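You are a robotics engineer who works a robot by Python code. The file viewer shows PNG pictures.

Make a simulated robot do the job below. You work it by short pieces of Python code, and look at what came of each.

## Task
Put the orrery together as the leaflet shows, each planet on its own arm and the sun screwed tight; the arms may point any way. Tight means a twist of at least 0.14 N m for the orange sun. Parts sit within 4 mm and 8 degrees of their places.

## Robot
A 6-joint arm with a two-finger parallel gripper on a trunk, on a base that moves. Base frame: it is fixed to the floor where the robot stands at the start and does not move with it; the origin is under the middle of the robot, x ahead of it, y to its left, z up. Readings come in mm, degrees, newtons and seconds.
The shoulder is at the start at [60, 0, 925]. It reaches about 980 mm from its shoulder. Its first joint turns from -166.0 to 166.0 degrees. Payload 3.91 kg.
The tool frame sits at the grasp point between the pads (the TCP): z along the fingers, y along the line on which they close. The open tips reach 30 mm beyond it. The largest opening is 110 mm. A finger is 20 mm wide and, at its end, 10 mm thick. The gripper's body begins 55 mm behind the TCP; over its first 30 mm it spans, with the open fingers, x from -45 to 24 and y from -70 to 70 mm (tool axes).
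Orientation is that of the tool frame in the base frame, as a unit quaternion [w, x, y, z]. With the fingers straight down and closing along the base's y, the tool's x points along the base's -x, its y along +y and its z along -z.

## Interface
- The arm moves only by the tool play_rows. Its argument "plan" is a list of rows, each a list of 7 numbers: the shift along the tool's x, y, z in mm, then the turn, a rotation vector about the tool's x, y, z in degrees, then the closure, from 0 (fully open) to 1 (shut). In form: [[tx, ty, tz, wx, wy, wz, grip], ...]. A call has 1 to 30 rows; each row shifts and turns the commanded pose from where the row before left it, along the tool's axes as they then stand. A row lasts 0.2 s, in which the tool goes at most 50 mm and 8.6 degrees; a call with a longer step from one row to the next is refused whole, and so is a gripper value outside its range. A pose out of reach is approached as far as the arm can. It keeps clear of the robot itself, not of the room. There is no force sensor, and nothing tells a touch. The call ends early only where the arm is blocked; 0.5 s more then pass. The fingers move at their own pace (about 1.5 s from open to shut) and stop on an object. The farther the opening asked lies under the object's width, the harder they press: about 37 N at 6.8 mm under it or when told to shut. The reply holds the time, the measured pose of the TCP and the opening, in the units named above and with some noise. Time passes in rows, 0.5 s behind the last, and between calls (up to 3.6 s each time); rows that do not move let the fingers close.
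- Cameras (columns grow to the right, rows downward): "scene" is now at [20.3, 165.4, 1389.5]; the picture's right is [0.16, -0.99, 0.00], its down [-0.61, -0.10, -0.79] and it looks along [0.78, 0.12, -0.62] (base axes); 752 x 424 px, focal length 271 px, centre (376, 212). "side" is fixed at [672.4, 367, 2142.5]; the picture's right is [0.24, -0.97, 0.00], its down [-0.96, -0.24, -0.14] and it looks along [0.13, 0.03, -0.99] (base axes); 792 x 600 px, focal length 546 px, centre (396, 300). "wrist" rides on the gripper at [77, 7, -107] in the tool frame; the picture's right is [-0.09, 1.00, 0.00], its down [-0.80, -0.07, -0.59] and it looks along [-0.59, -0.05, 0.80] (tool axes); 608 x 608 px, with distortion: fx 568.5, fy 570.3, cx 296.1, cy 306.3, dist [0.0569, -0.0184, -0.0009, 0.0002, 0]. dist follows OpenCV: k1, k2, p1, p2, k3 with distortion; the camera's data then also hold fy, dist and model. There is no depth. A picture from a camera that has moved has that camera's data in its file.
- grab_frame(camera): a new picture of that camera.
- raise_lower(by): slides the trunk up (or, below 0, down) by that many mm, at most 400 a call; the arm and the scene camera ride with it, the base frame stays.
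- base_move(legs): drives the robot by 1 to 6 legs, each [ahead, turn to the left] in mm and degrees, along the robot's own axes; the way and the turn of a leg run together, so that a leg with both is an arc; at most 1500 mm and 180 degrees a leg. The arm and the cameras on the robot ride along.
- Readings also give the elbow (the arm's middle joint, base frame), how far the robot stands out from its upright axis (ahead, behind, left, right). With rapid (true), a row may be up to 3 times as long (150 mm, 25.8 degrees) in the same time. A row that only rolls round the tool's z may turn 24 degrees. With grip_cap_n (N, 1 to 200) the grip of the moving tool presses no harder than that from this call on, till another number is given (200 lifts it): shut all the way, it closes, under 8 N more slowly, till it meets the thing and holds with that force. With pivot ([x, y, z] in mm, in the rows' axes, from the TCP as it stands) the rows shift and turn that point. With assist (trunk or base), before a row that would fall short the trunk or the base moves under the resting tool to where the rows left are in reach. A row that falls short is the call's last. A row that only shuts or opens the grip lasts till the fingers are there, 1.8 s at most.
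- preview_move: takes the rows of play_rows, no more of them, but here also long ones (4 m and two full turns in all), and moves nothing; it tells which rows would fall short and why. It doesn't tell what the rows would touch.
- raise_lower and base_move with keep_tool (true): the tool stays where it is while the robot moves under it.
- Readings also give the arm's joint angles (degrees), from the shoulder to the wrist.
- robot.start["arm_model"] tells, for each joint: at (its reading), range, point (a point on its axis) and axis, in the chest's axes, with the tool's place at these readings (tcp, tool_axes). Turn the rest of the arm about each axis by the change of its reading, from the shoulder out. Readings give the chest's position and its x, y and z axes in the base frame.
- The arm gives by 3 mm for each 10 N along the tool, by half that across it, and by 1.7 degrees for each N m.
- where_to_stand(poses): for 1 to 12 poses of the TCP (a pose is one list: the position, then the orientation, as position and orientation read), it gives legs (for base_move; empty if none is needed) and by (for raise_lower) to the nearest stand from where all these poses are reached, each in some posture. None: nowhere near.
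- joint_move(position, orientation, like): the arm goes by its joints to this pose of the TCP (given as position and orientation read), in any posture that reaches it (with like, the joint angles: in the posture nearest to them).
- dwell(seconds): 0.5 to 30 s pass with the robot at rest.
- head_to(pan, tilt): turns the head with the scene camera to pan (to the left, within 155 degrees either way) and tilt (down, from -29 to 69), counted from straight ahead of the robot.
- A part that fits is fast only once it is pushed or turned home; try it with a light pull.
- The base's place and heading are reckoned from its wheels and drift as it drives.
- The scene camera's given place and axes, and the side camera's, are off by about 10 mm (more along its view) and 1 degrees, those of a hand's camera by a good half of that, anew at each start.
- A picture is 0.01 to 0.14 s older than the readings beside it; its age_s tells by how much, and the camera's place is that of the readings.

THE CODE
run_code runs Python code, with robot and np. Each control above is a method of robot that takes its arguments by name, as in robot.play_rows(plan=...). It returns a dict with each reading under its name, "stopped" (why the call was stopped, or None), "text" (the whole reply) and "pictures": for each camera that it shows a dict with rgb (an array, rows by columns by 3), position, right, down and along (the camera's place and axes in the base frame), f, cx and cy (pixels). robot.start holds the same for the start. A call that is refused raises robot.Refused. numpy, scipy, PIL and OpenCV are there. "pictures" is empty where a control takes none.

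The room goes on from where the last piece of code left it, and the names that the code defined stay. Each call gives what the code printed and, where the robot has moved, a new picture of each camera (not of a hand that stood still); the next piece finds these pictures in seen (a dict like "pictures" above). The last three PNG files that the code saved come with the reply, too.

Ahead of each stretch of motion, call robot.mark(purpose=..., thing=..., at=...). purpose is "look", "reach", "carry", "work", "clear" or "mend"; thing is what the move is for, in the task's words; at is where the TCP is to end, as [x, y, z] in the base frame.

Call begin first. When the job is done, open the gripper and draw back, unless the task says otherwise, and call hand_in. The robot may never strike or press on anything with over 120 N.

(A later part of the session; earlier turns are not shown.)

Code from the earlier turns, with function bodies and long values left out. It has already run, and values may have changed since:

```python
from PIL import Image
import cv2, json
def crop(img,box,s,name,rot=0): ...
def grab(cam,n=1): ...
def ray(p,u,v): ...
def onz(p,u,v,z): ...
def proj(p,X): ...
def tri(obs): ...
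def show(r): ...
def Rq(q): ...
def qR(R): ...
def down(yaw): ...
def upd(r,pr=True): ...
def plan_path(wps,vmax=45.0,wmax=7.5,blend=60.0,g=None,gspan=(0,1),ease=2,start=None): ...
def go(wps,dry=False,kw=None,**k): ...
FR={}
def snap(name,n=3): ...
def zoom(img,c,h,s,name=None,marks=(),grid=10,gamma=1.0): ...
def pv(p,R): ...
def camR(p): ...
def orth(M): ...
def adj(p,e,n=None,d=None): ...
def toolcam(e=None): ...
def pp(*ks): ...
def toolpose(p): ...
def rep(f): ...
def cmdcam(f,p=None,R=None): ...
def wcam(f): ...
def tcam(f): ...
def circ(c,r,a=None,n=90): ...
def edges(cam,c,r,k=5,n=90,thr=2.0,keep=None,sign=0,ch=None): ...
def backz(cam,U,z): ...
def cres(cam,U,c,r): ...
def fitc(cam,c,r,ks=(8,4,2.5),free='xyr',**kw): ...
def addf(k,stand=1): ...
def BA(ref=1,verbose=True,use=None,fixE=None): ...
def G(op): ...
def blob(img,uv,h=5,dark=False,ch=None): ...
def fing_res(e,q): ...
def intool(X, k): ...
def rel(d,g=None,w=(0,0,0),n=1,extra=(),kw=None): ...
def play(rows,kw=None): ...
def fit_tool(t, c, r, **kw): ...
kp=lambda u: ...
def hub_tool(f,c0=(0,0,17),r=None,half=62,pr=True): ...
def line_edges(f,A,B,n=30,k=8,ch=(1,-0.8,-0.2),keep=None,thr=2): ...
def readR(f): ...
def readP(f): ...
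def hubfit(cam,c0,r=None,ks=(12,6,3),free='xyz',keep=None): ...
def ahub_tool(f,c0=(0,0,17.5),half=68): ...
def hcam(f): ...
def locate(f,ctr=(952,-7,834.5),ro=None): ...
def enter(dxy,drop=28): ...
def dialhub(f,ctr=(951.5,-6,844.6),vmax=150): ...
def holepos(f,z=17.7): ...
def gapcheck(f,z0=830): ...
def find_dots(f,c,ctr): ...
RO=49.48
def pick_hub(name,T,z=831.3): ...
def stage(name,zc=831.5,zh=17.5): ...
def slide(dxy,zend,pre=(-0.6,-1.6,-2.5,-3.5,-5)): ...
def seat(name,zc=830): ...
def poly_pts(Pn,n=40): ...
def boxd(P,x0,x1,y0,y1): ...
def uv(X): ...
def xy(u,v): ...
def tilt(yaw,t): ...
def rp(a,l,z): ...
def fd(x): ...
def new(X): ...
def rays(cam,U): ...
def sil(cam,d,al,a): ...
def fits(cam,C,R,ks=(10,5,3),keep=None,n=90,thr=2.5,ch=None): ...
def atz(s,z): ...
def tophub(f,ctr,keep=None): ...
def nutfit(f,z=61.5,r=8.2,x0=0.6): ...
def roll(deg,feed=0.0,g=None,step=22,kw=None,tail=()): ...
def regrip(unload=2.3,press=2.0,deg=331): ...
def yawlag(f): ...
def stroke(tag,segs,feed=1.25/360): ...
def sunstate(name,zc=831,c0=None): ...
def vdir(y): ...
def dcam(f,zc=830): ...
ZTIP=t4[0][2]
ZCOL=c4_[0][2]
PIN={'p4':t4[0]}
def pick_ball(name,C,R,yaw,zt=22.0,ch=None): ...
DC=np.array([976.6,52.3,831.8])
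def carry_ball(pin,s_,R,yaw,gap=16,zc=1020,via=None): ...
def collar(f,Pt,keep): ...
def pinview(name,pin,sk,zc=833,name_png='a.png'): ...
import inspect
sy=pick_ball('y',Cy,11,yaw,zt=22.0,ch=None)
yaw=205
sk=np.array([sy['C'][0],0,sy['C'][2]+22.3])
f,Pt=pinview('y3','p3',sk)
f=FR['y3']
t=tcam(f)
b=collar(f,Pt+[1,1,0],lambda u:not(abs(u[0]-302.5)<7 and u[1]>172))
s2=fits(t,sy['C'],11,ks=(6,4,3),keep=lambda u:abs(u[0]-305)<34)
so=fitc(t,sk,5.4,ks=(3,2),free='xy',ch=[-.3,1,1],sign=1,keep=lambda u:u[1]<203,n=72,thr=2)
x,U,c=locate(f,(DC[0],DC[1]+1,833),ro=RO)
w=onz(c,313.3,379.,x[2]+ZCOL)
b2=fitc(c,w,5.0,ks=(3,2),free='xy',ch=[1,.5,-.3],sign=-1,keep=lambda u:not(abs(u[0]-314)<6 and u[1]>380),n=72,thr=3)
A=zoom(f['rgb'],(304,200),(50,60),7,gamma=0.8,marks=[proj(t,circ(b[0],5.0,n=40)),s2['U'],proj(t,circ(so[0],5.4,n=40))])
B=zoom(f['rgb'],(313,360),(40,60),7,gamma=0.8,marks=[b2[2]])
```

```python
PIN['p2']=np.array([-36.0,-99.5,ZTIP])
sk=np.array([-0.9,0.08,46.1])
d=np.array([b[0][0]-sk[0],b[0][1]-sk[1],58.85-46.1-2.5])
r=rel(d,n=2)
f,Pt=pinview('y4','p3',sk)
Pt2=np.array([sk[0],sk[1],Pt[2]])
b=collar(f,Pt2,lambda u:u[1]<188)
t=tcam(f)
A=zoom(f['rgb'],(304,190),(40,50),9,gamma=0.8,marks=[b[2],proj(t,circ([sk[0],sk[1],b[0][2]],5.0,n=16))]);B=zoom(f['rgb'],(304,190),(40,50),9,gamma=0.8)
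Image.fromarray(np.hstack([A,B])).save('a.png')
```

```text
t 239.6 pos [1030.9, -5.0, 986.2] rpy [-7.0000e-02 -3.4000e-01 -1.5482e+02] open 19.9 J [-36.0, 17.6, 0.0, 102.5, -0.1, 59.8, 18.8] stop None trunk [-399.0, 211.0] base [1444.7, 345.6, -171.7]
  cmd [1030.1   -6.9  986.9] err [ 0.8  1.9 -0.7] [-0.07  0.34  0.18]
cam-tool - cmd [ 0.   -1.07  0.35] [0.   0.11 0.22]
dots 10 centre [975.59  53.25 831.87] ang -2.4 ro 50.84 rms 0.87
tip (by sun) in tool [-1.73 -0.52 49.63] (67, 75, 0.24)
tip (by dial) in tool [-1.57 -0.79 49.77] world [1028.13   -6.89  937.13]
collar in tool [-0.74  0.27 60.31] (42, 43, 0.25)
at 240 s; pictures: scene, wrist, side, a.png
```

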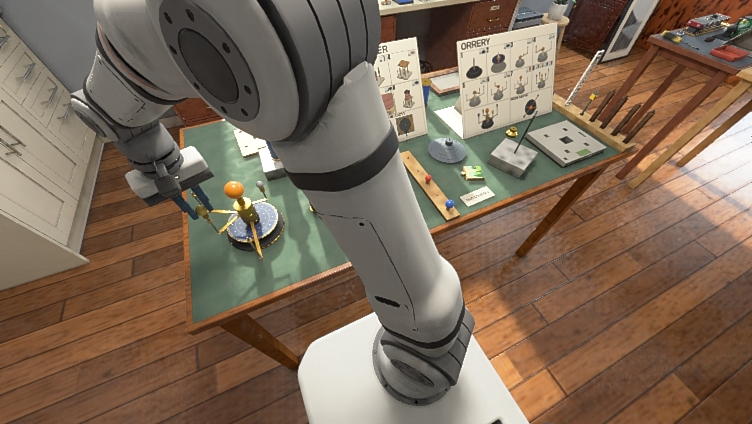

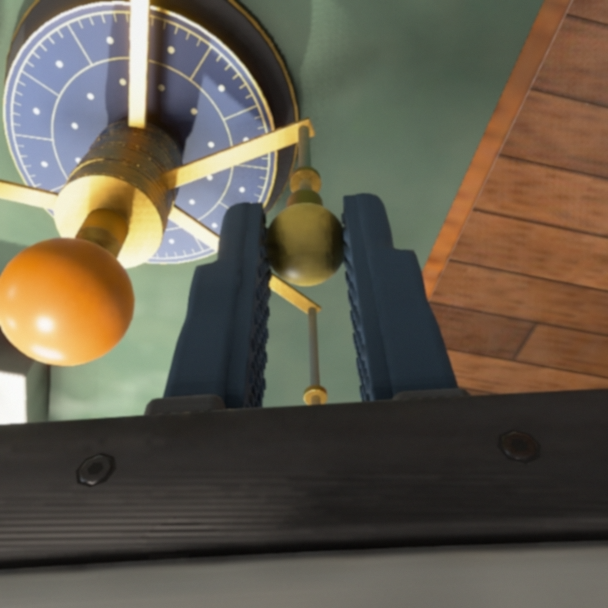

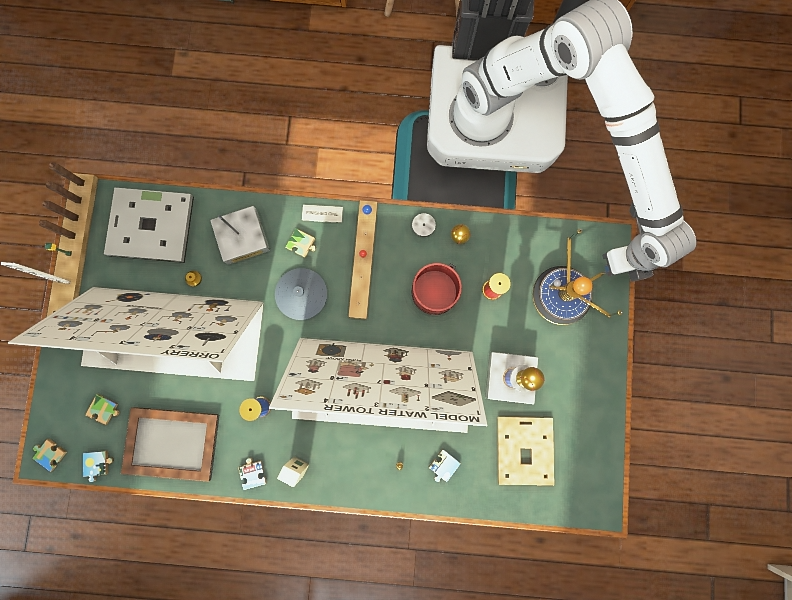

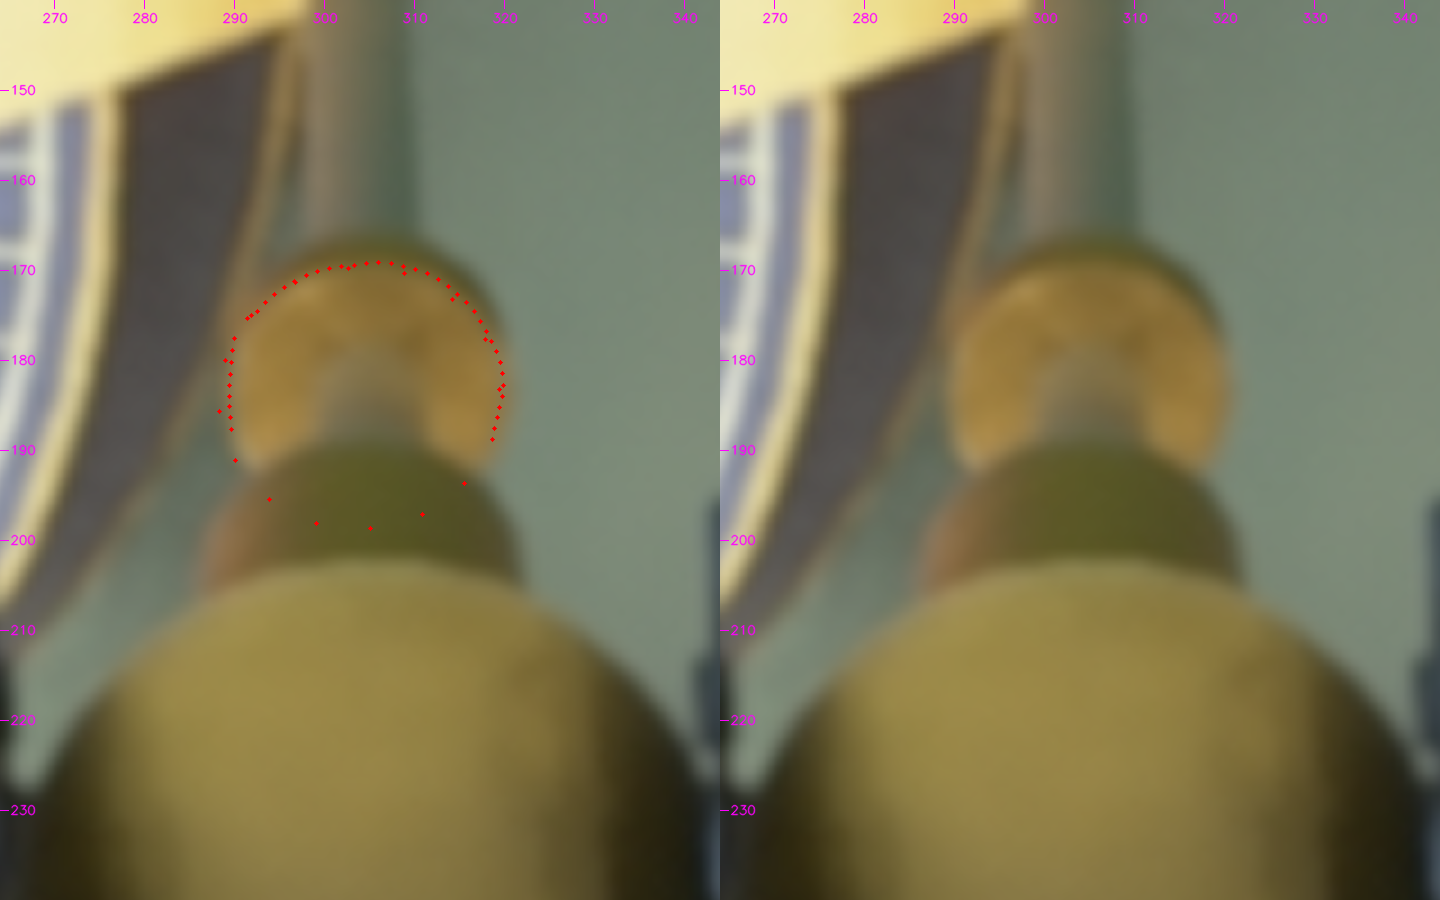

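```python
robot.mark(purpose='carry',thing='yellow planet',at=[1030.2,-7.0,972.7])
r=rel([0.15,0.2,9.0],n=4)
f,Pt=pinview('y5','p3',sk)
s2=fits(tcam(f),sy['C'],11,ks=(6,4,3),keep=lambda u:abs(u[0]-305)<34);print('ball',s2['C'].round(2),s2['q'])
```

```text
t 240.8 pos [1031.5, -6.6, 976.5] rpy [-7.0000e-02 -3.4000e-01 -1.5482e+02] open 19.9 J [-36.1, 18.1, 0.0, 103.4, -0.1, 58.4, 18.9] stop None trunk [-399.0, 211.0] base [1444.7, 345.6, -171.7]
  cmd [1030.3   -7.   977.9] err [ 1.2  0.4 -1.4] [-0.07  0.34  0.18]
cam-tool - cmd [ 1.62 -1.01 -1.61] [-0.07  0.11  0.32]
dots 9 centre [974.82  52.92 832.77] ang -2.4 ro 50.84 rms 0.82
tip (by sun) in tool [-2.72 -0.83 39.76] (58, 67, 0.24)
tip (by dial) in tool [-2.58 -1.06 39.87] world [1027.35   -7.22  938.03]
ball [-0.27 -0.09 22.74] (51, 56, 0.44)
at 241 s; pictures: scene, wrist, side, a.png
```

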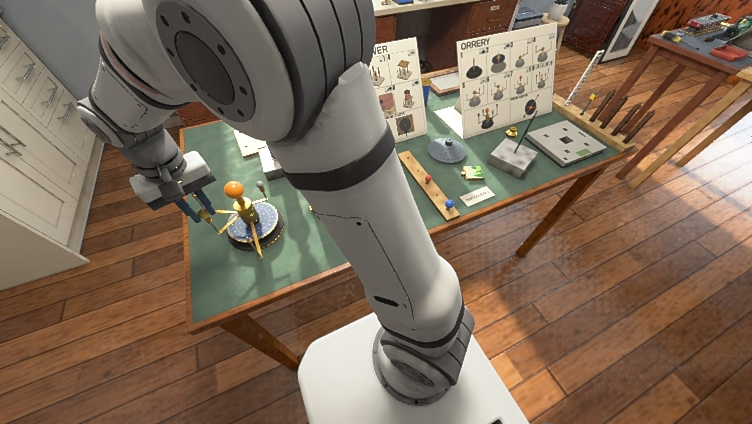

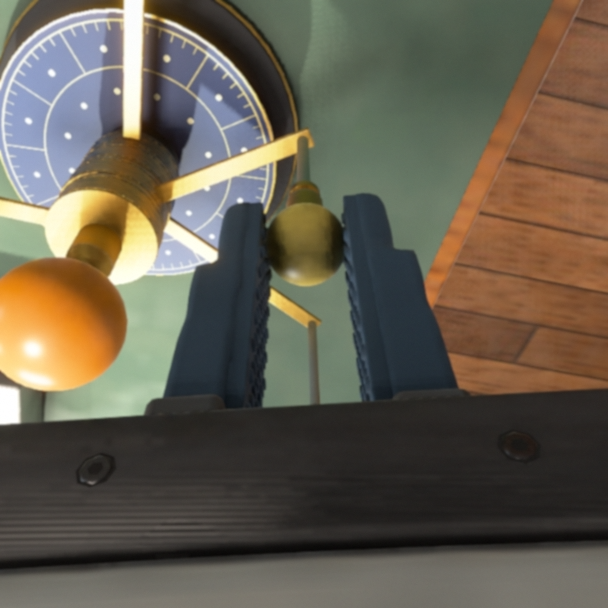

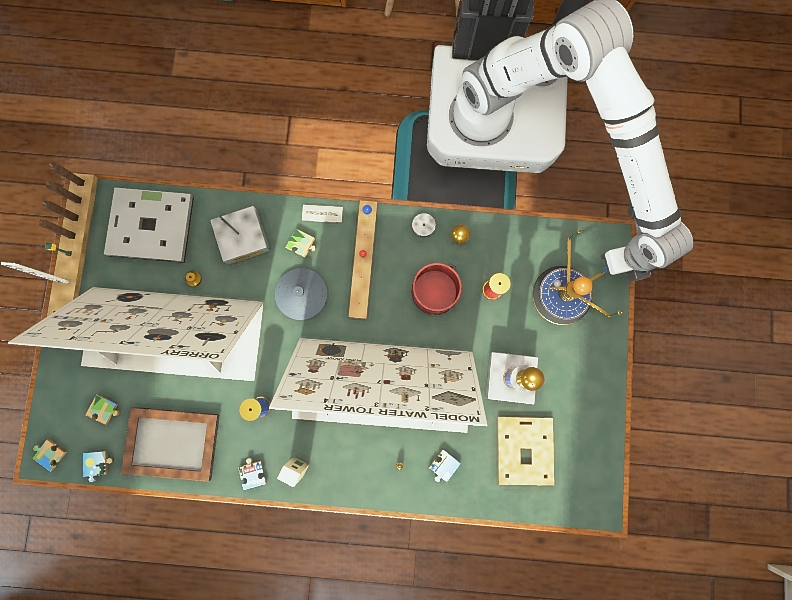

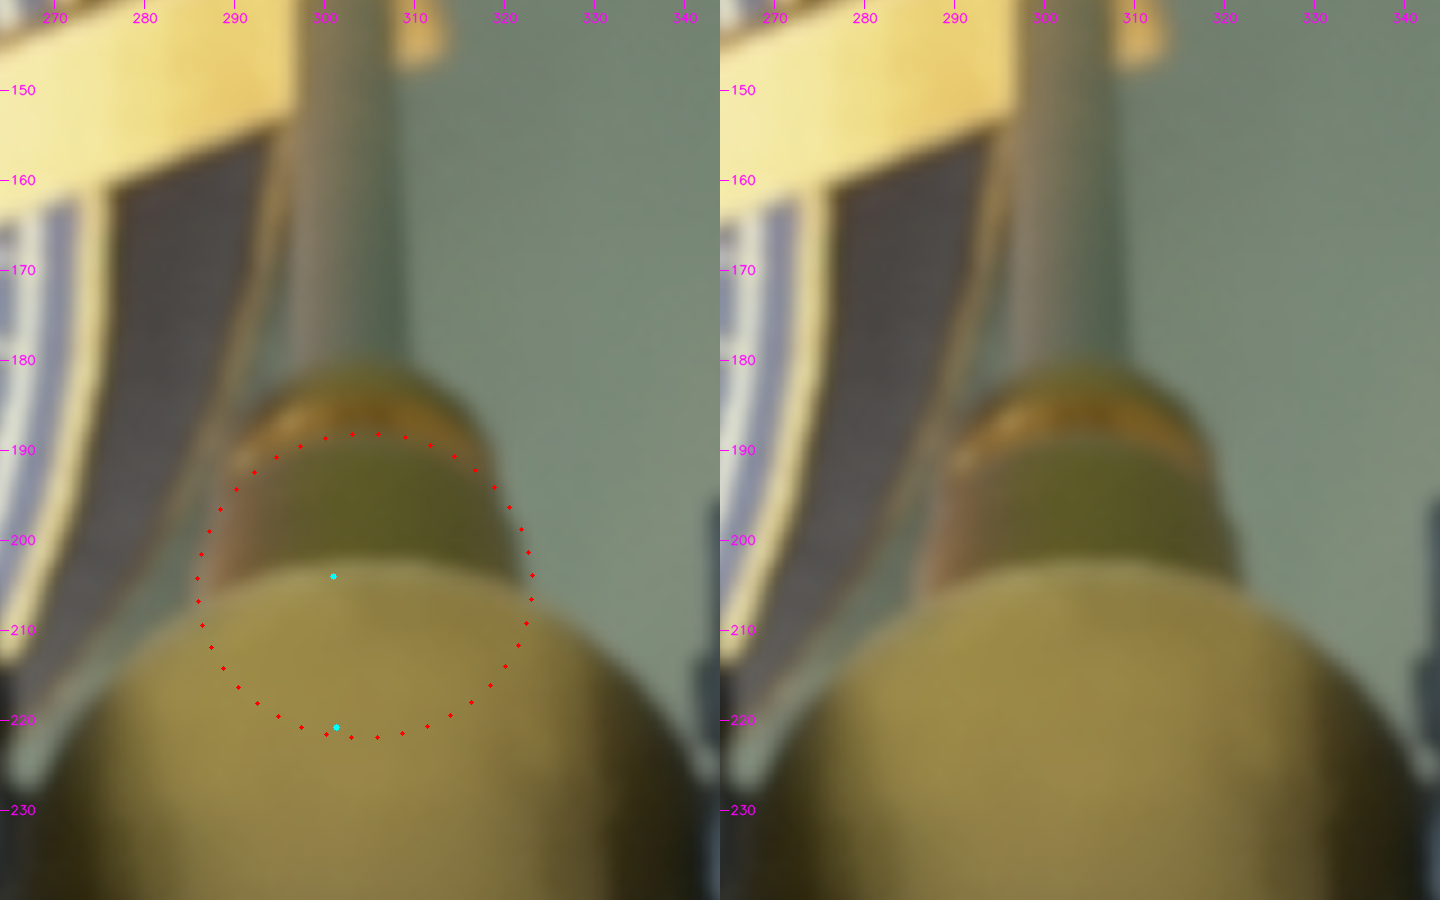

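```python
robot.mark(purpose='work',thing='yellow planet',at=[1029.8,-7.2,970.1])
r=rel([-0.6,-0.1,7.8],n=4)
f,Pt=pinview('y6','p3',sk)
s2=fits(tcam(f),sy['C'],11,ks=(6,4,3),keep=lambda u:abs(u[0]-305)<34);print('ball',s2['C'].round(2),s2['q'])
```

```text
t 241.7 pos [1031.0, -7.3, 972.7] rpy [ 6.0000e-02 -2.5000e-01 -1.5482e+02] open 19.9 J [-36.0, 18.5, 0.0, 103.6, 0.0, 57.7, 18.8] stop None trunk [-399.0, 211.0] base [1444.7, 345.6, -171.7]
  cmd [1029.7   -7.2  970.1] err [ 1.3 -0.1  2.6] [-0.16  0.2   0.18]
cam-tool - cmd [ 1.27 -1.44  1.98] [-0.28  0.19  0.32]
dots 9 centre [975.07  52.89 829.4 ] ang -2.4 ro 50.84 rms 0.73
tip (by sun) in tool [-1.96 -0.8  35.23] (49, 59, 0.27)
tip (by dial) in tool [-1.76 -0.92 35.44] world [1027.6    -7.25  934.66]
ball [-0.18 -0.12 22.62] (48, 56, 0.36)
at 242 s; pictures: scene, wrist, side, a.png
```

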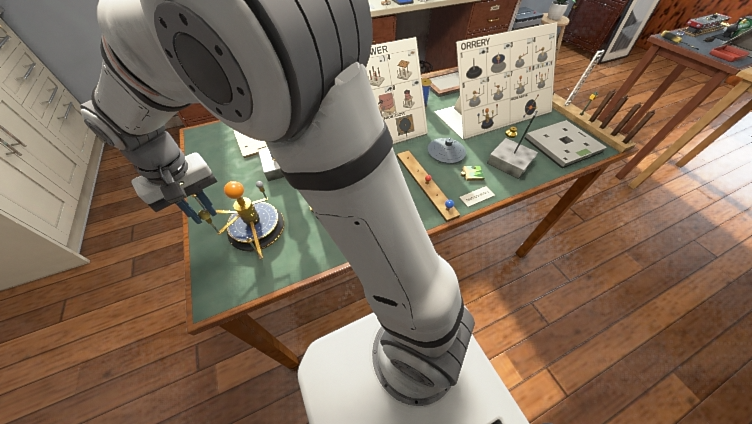

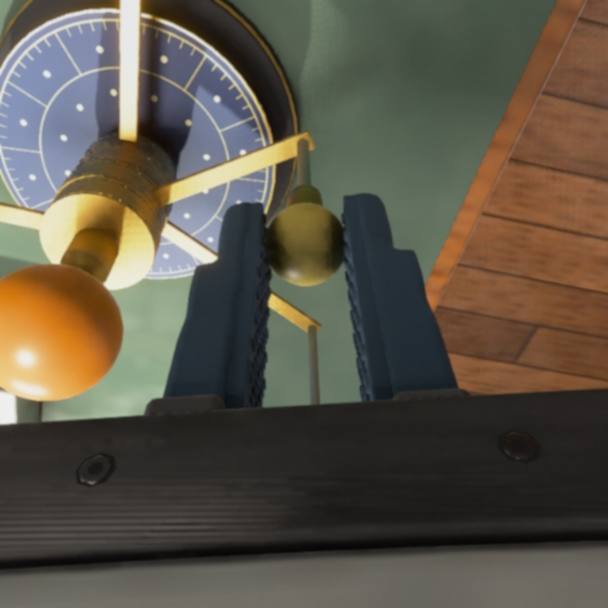

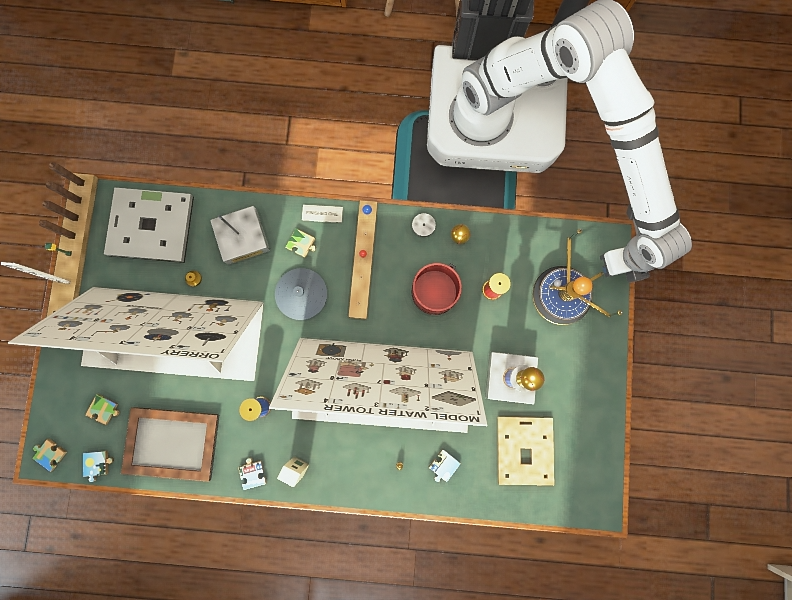

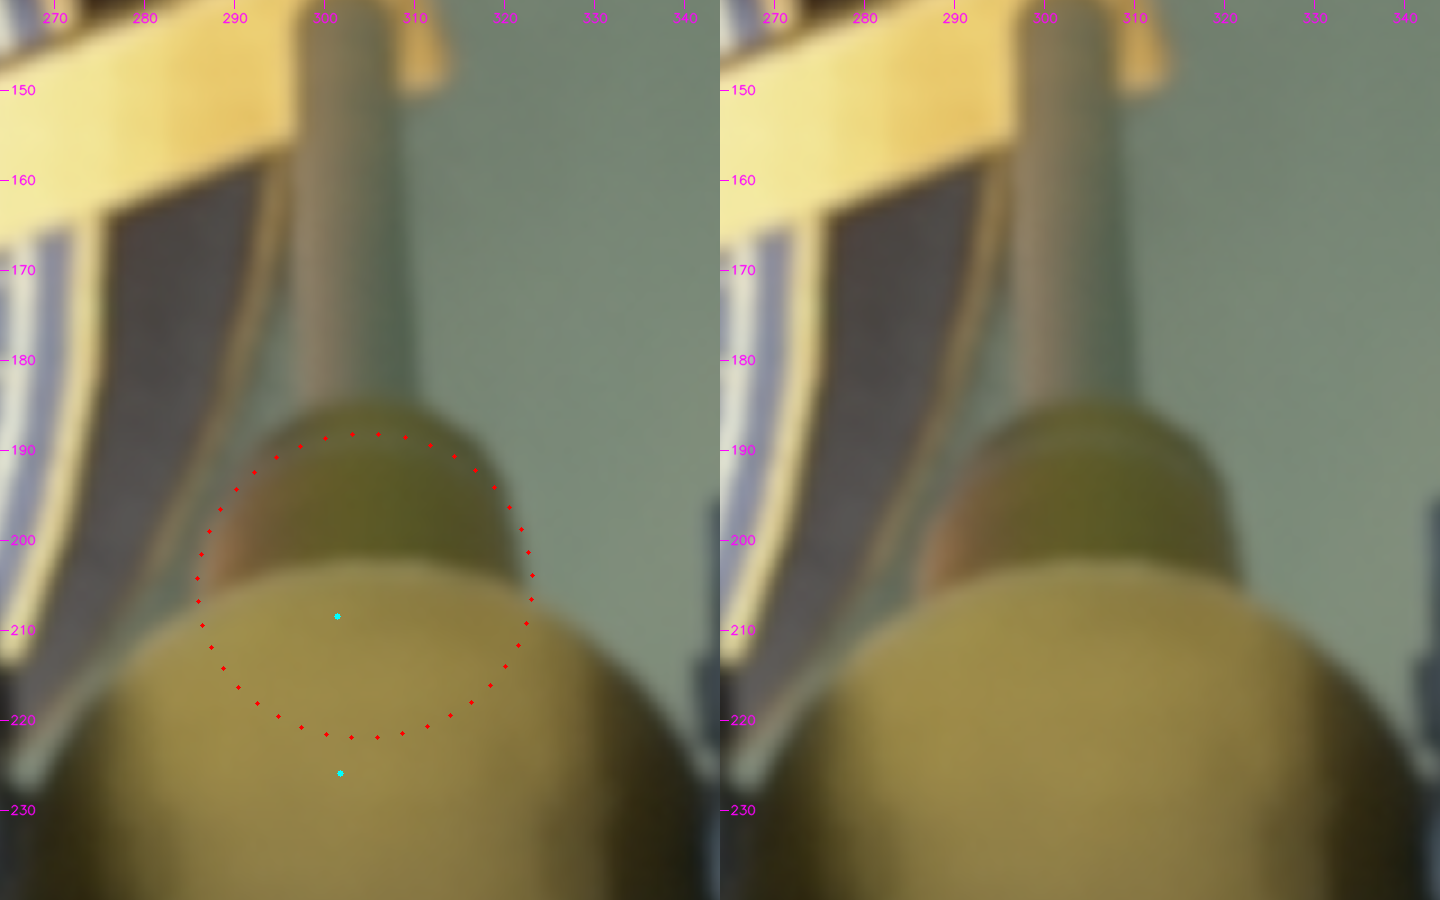

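```python
robot.mark(purpose='work',thing='yellow planet',at=[1029.7,-7.2,975.3])
r=rel([0,0,-5.2],n=2)
f,Pt=pinview('y7','p3',sk)
A=[zoom(FR[n]['rgb'],(304,180),(30,50),8,gamma=0.8) for n in('y5','y6','y7')]
Image.fromarray(np.hstack(A)).save('a.png')
```

```text
t 242.6 pos [1031.5, -6.5, 974.4] rpy [-7.0000e-02 -3.4000e-01 -1.5482e+02] open 19.9 J [-36.2, 18.3, 0.0, 103.5, -0.1, 58.1, 19.0] stop None trunk [-399.0, 211.0] base [1444.7, 345.6, -171.7]
  cmd [1029.7   -7.2  975.3] err [ 1.8  0.7 -0.9] [-0.07  0.34  0.18]
cam-tool - cmd [ 2.23 -1.24  0.71] [-0.04  0.3   0.28]
dots 9 centre [974.2   53.28 832.65] ang -2.4 ro 50.84 rms 0.8
tip (by sun) in tool [-2.44 -1.26 37.37] (55, 65, 0.24)
tip (by dial) in tool [-2.35 -1.51 37.4 ] world [1026.73   -6.86  937.91]
at 243 s; pictures: scene, wrist, side, a.png
```

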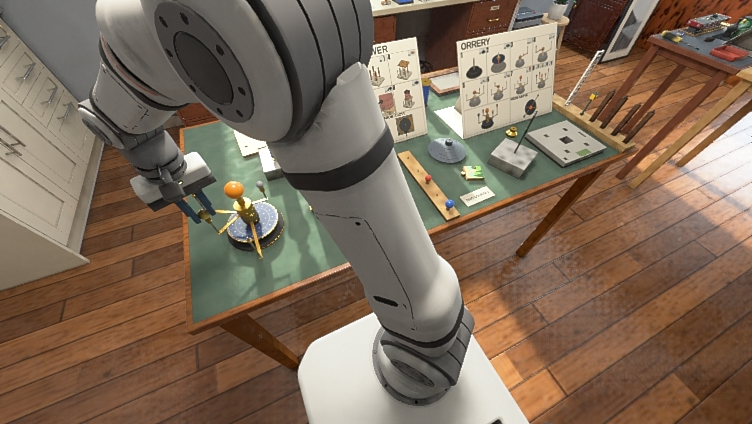

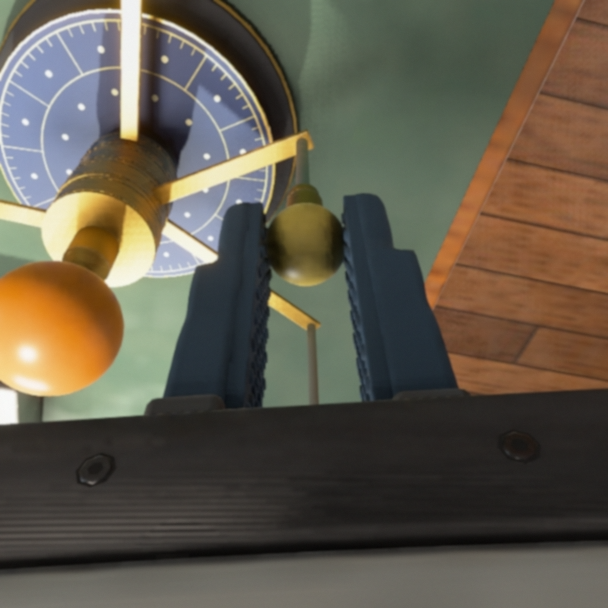

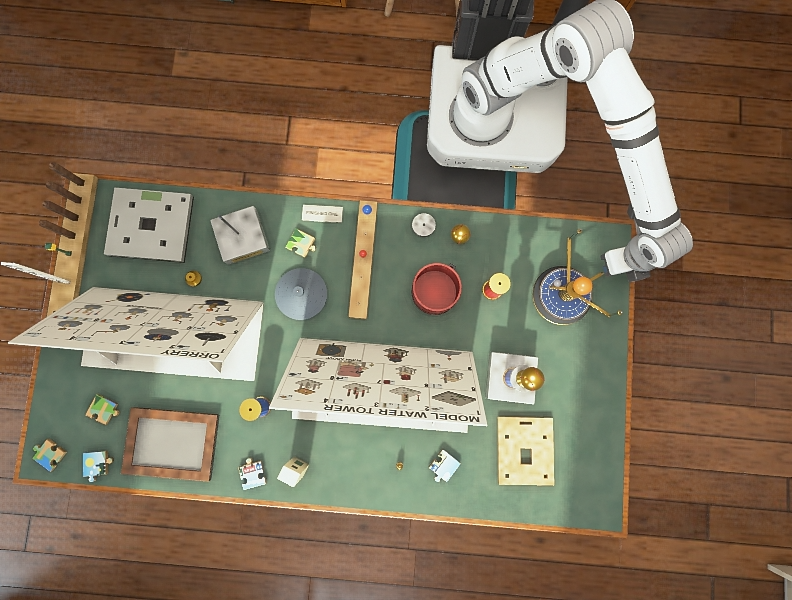

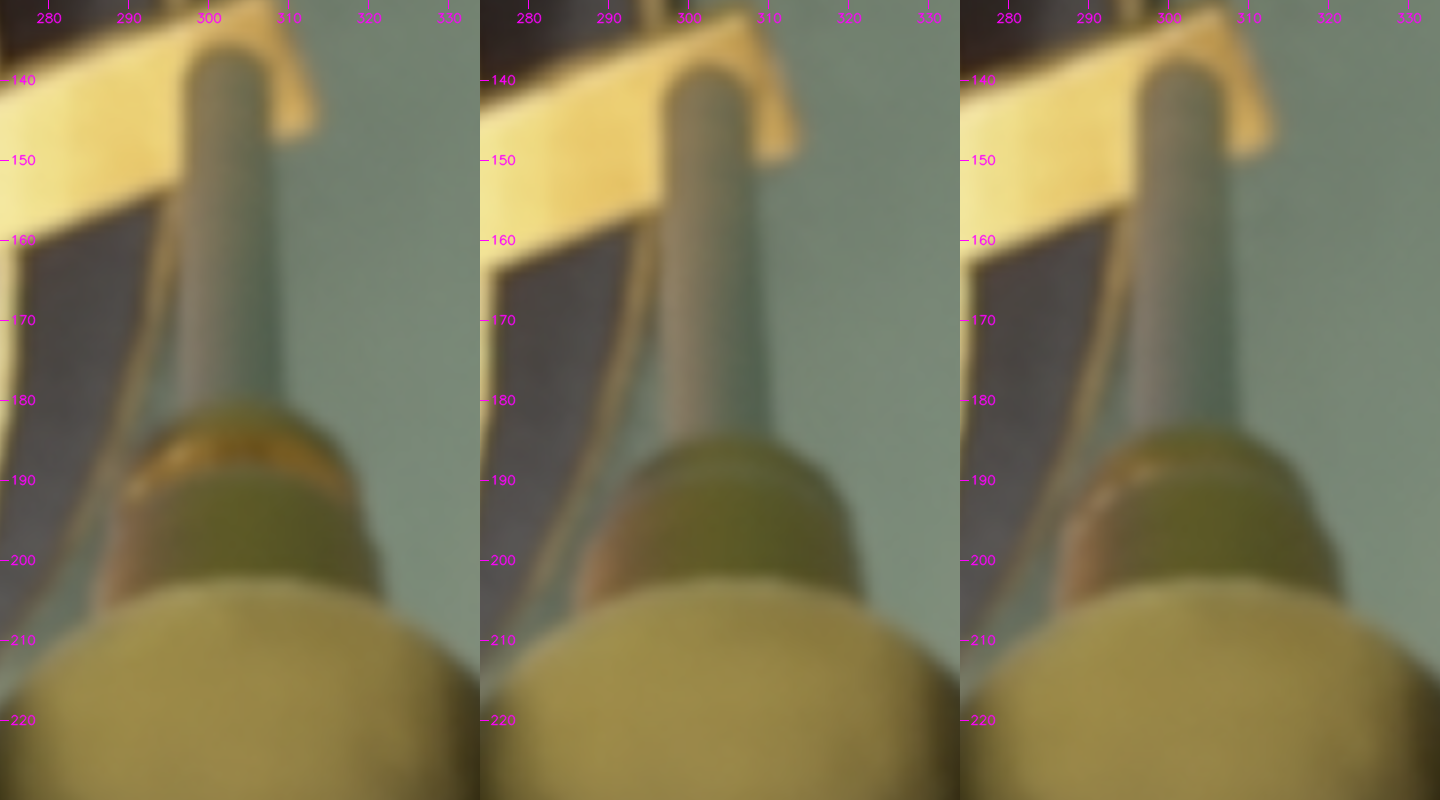

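```python
print(list(FR.keys()))
import os;print(sorted(os.listdir('.')))
```

```text
['w2', 's1', 's2', 'd1', 'd2', 'd3', 'd4', 'd5', 'd6', 'd7', 'd8', 'd9', 'd10', 'd11', 'd12', 'a1_0', 'a1_1', 'a1_2', 'a1_3', 'a1_4', 'a1_5', 'a1_6', 'a2_0', 'a2_1', 'a2_2', 'a2_3', 'a2_4', 'a2_5', 'a3_0', 'a3_1', 'a3_2', 'a3_3', 'a3_4', 'a3_5', 'a4_0', 'a4_1', 'a4_2', 'a4_3', 'a4_4', 'a4_5', 'drv', 'L', 'sun0', 'sun1', 'sun2', 'sun3', 'sun4', 'sun5', 'sun6', 'sun7', 'sun8', 'sun9', 'sun10', 'sun11', 'sun12', 's3_0', 's3_1', 's3_2', 'sun13', 's4_0', 's4_1', 's4_2', 'sun14', 's5_0', 's5_1', 's5_2', 't0', 't1', 't2', 't3', 'g0', 'g1', 'g2', 'g3', 'g4', 'g5', 'g6', 'g_in0', 'g_in1', 'g_pr', 'g_pull', 'y0', 'y1', 'y2', 'y3', 'y4', 'y5', 'y6', 'y7']
['.link', '.mark', '.new', '.shown', 'a.png', 'b.png', 'c.png', 'now.json', 'pics', 'printed.txt']
at 243 s; pictures: none, as the robot has not moved
```

```python
im=FR['L']['rgb']
Image.fromarray(cv2.resize(im,None,fx=2,fy=2,interpolation=cv2.INTER_CUBIC)).save('a.png')
p=grab('scene',8)
zoom(p['rgb'],(506,80),(56,62),9,'b.png',grid=0)
```

```text
at 243 s; pictures: a.png, b.png
```

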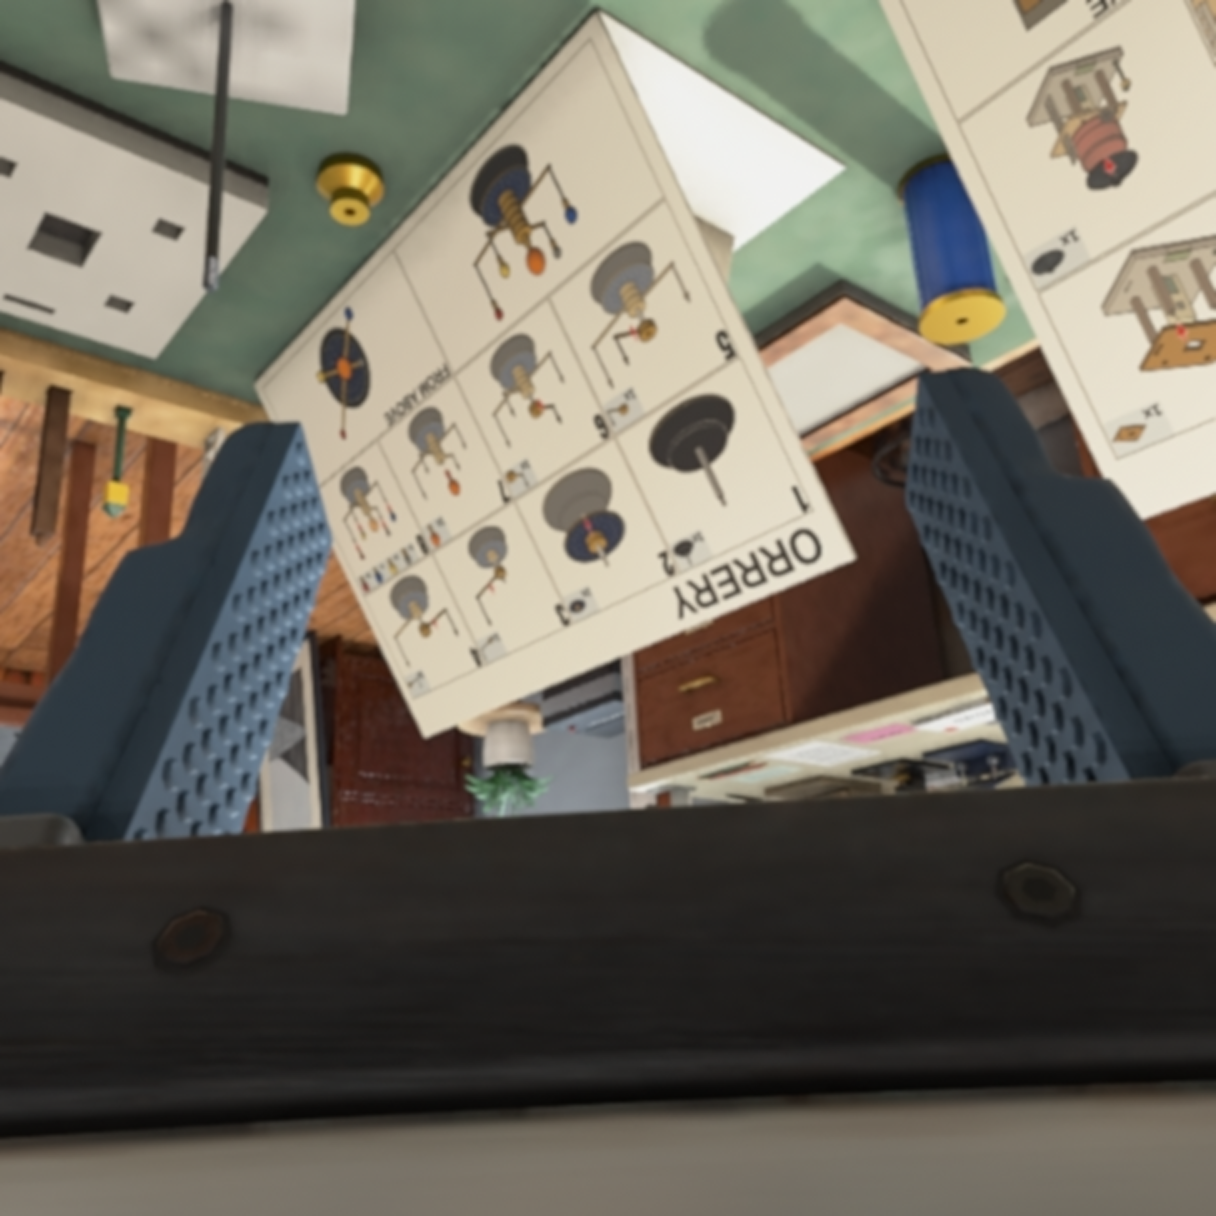

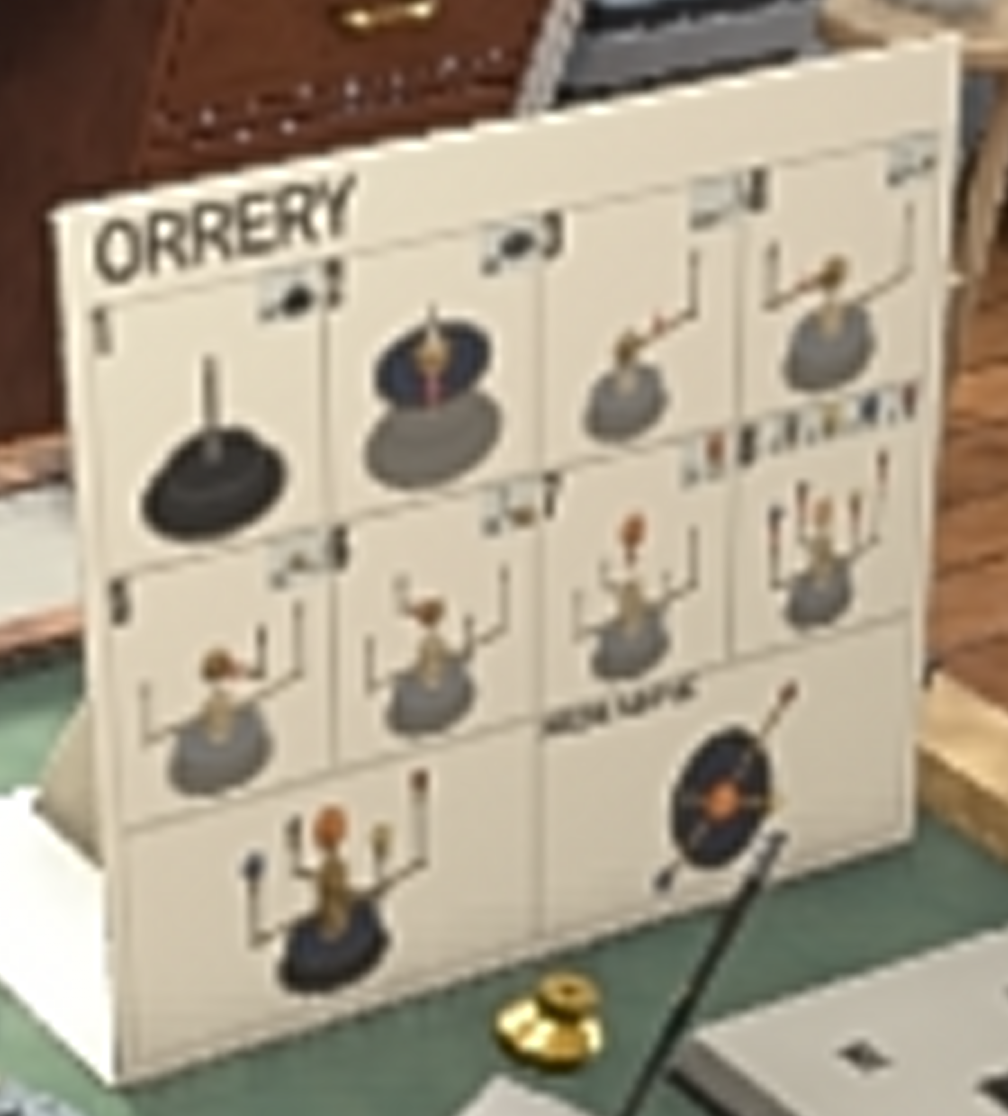

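```python
robot.mark(purpose='work',thing='yellow planet',at=[1029.7,-7.2,986.3])
r=rel([0,0,-11.0],n=3)
f,Pt=pinview('y8','p3',sk)
b=collar(f,np.array([sk[0],sk[1],Pt[2]]),lambda u:u[1]<188)
t=tcam(f)
so=fitc(t,sk,5.4,ks=(3,2),free='xy',ch=[1,.5,0],sign=1,keep=lambda u:u[1]<193,n=72,thr=2);print('socket',so[0].round(2),so[3])
A=zoom(f['rgb'],(304,190),(40,50),9,gamma=0.8,marks=[b[2],proj(t,circ(sk,5.4,n=32))]);B=zoom(f['rgb'],(304,190),(40,50),9,gamma=0.8)
Image.fromarray(np.hstack([A,B])).save('a.png')
```

```text
t 243.5 pos [1031.1, -6.0, 987.3] rpy [-7.0000e-02 -3.4000e-01 -1.5482e+02] open 19.9 J [-36.0, 17.7, 0.0, 102.4, -0.1, 59.7, 18.8] stop None trunk [-399.0, 211.0] base [1444.7, 345.6, -171.7]
  cmd [1029.7   -7.2  986.3] err [1.4 1.2 1. ] [-0.07  0.34  0.18]
cam-tool - cmd [-0.61 -2.03 -0.27] [-0.06  0.23  0.32]
dots 10 centre [975.57  53.24 831.99] ang -2.4 ro 50.84 rms 0.95
tip (by sun) in tool [-1.23 -0.64 49.01] (65, 73, 0.22)
tip (by dial) in tool [-1.09 -0.9  49.05] world [1028.1    -6.9   937.25]
collar in tool [-0.1   0.25 59.6 ] (39, 43, 0.3)
socket [-0.82  0.07 46.1 ] (17, 17, 0.18)
at 244 s; pictures: scene, wrist, side, a.png
```

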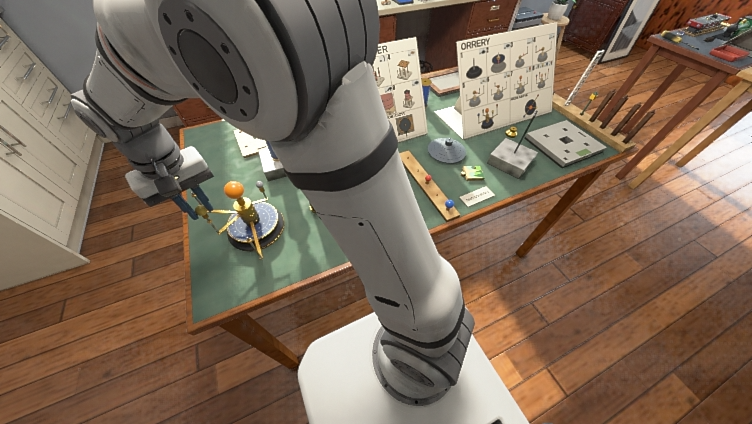

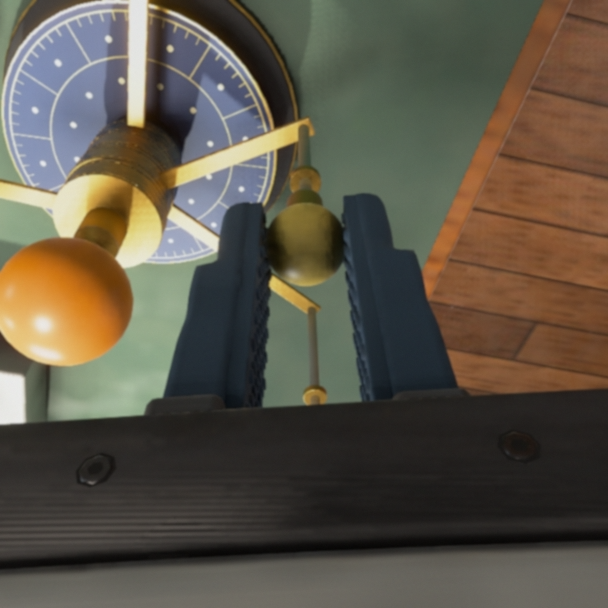

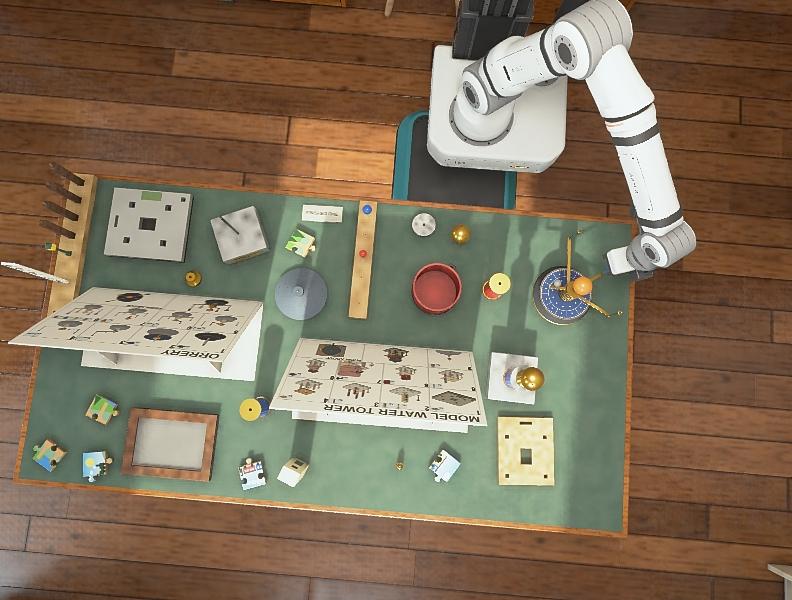

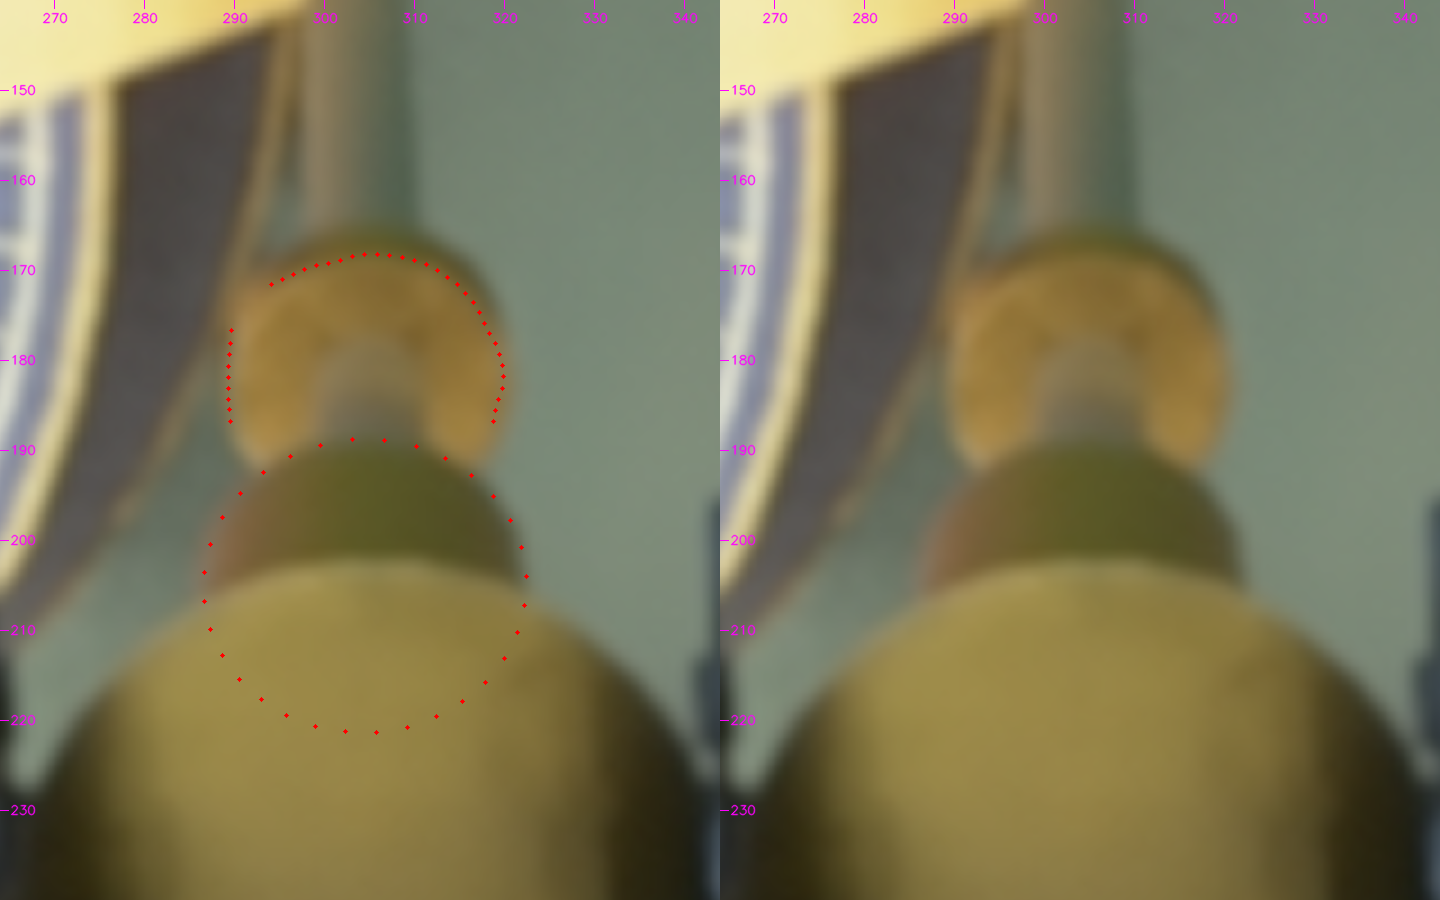

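```python
robot.mark(purpose='work',thing='yellow planet',at=[1029.8,-7.2,966.6])
r=rel([0.1,0,19.7],n=8)
f,Pt=pinview('y9','p3',sk)
s2=fits(tcam(f),sy['C'],11,ks=(6,4,3),keep=lambda u:abs(u[0]-305)<34);print('ball',s2['C'].round(2),s2['q'])
A=[zoom(FR[n]['rgb'],(304,180),(30,50),8,gamma=0.8) for n in('y7','y6','y9')]
Image.fromarray(np.hstack(A)).save('a.png')
```

```text
t 245.4 pos [1031.5, -8.6, 970.6] rpy [   0.37   -0.44 -154.6 ] open 19.9 J [-36.0, 18.5, 0.0, 103.8, 0.3, 57.1, 18.6] stop None trunk [-399.0, 211.0] base [1444.8, 345.6, -171.7]
  cmd [1029.8   -7.2  966.6] err [ 1.7 -1.4  4. ] [-0.52  0.24  0.41]
cam-tool - cmd [ 2.18 -1.43  4.02] [-0.49  0.14  0.37]
dots 11 centre [974.6   54.19 827.26] ang -2.2 ro 50.84 rms 0.86
tip (by sun) in tool [-2.29 -2.36 34.15] (41, 51, 0.24)
tip (by dial) in tool [-1.67 -2.45 34.07] world [1027.13   -5.95  932.52]
ball [-0.29  0.   22.76] (53, 56, 0.4)
at 245 s; pictures: scene, wrist, side, a.png
```

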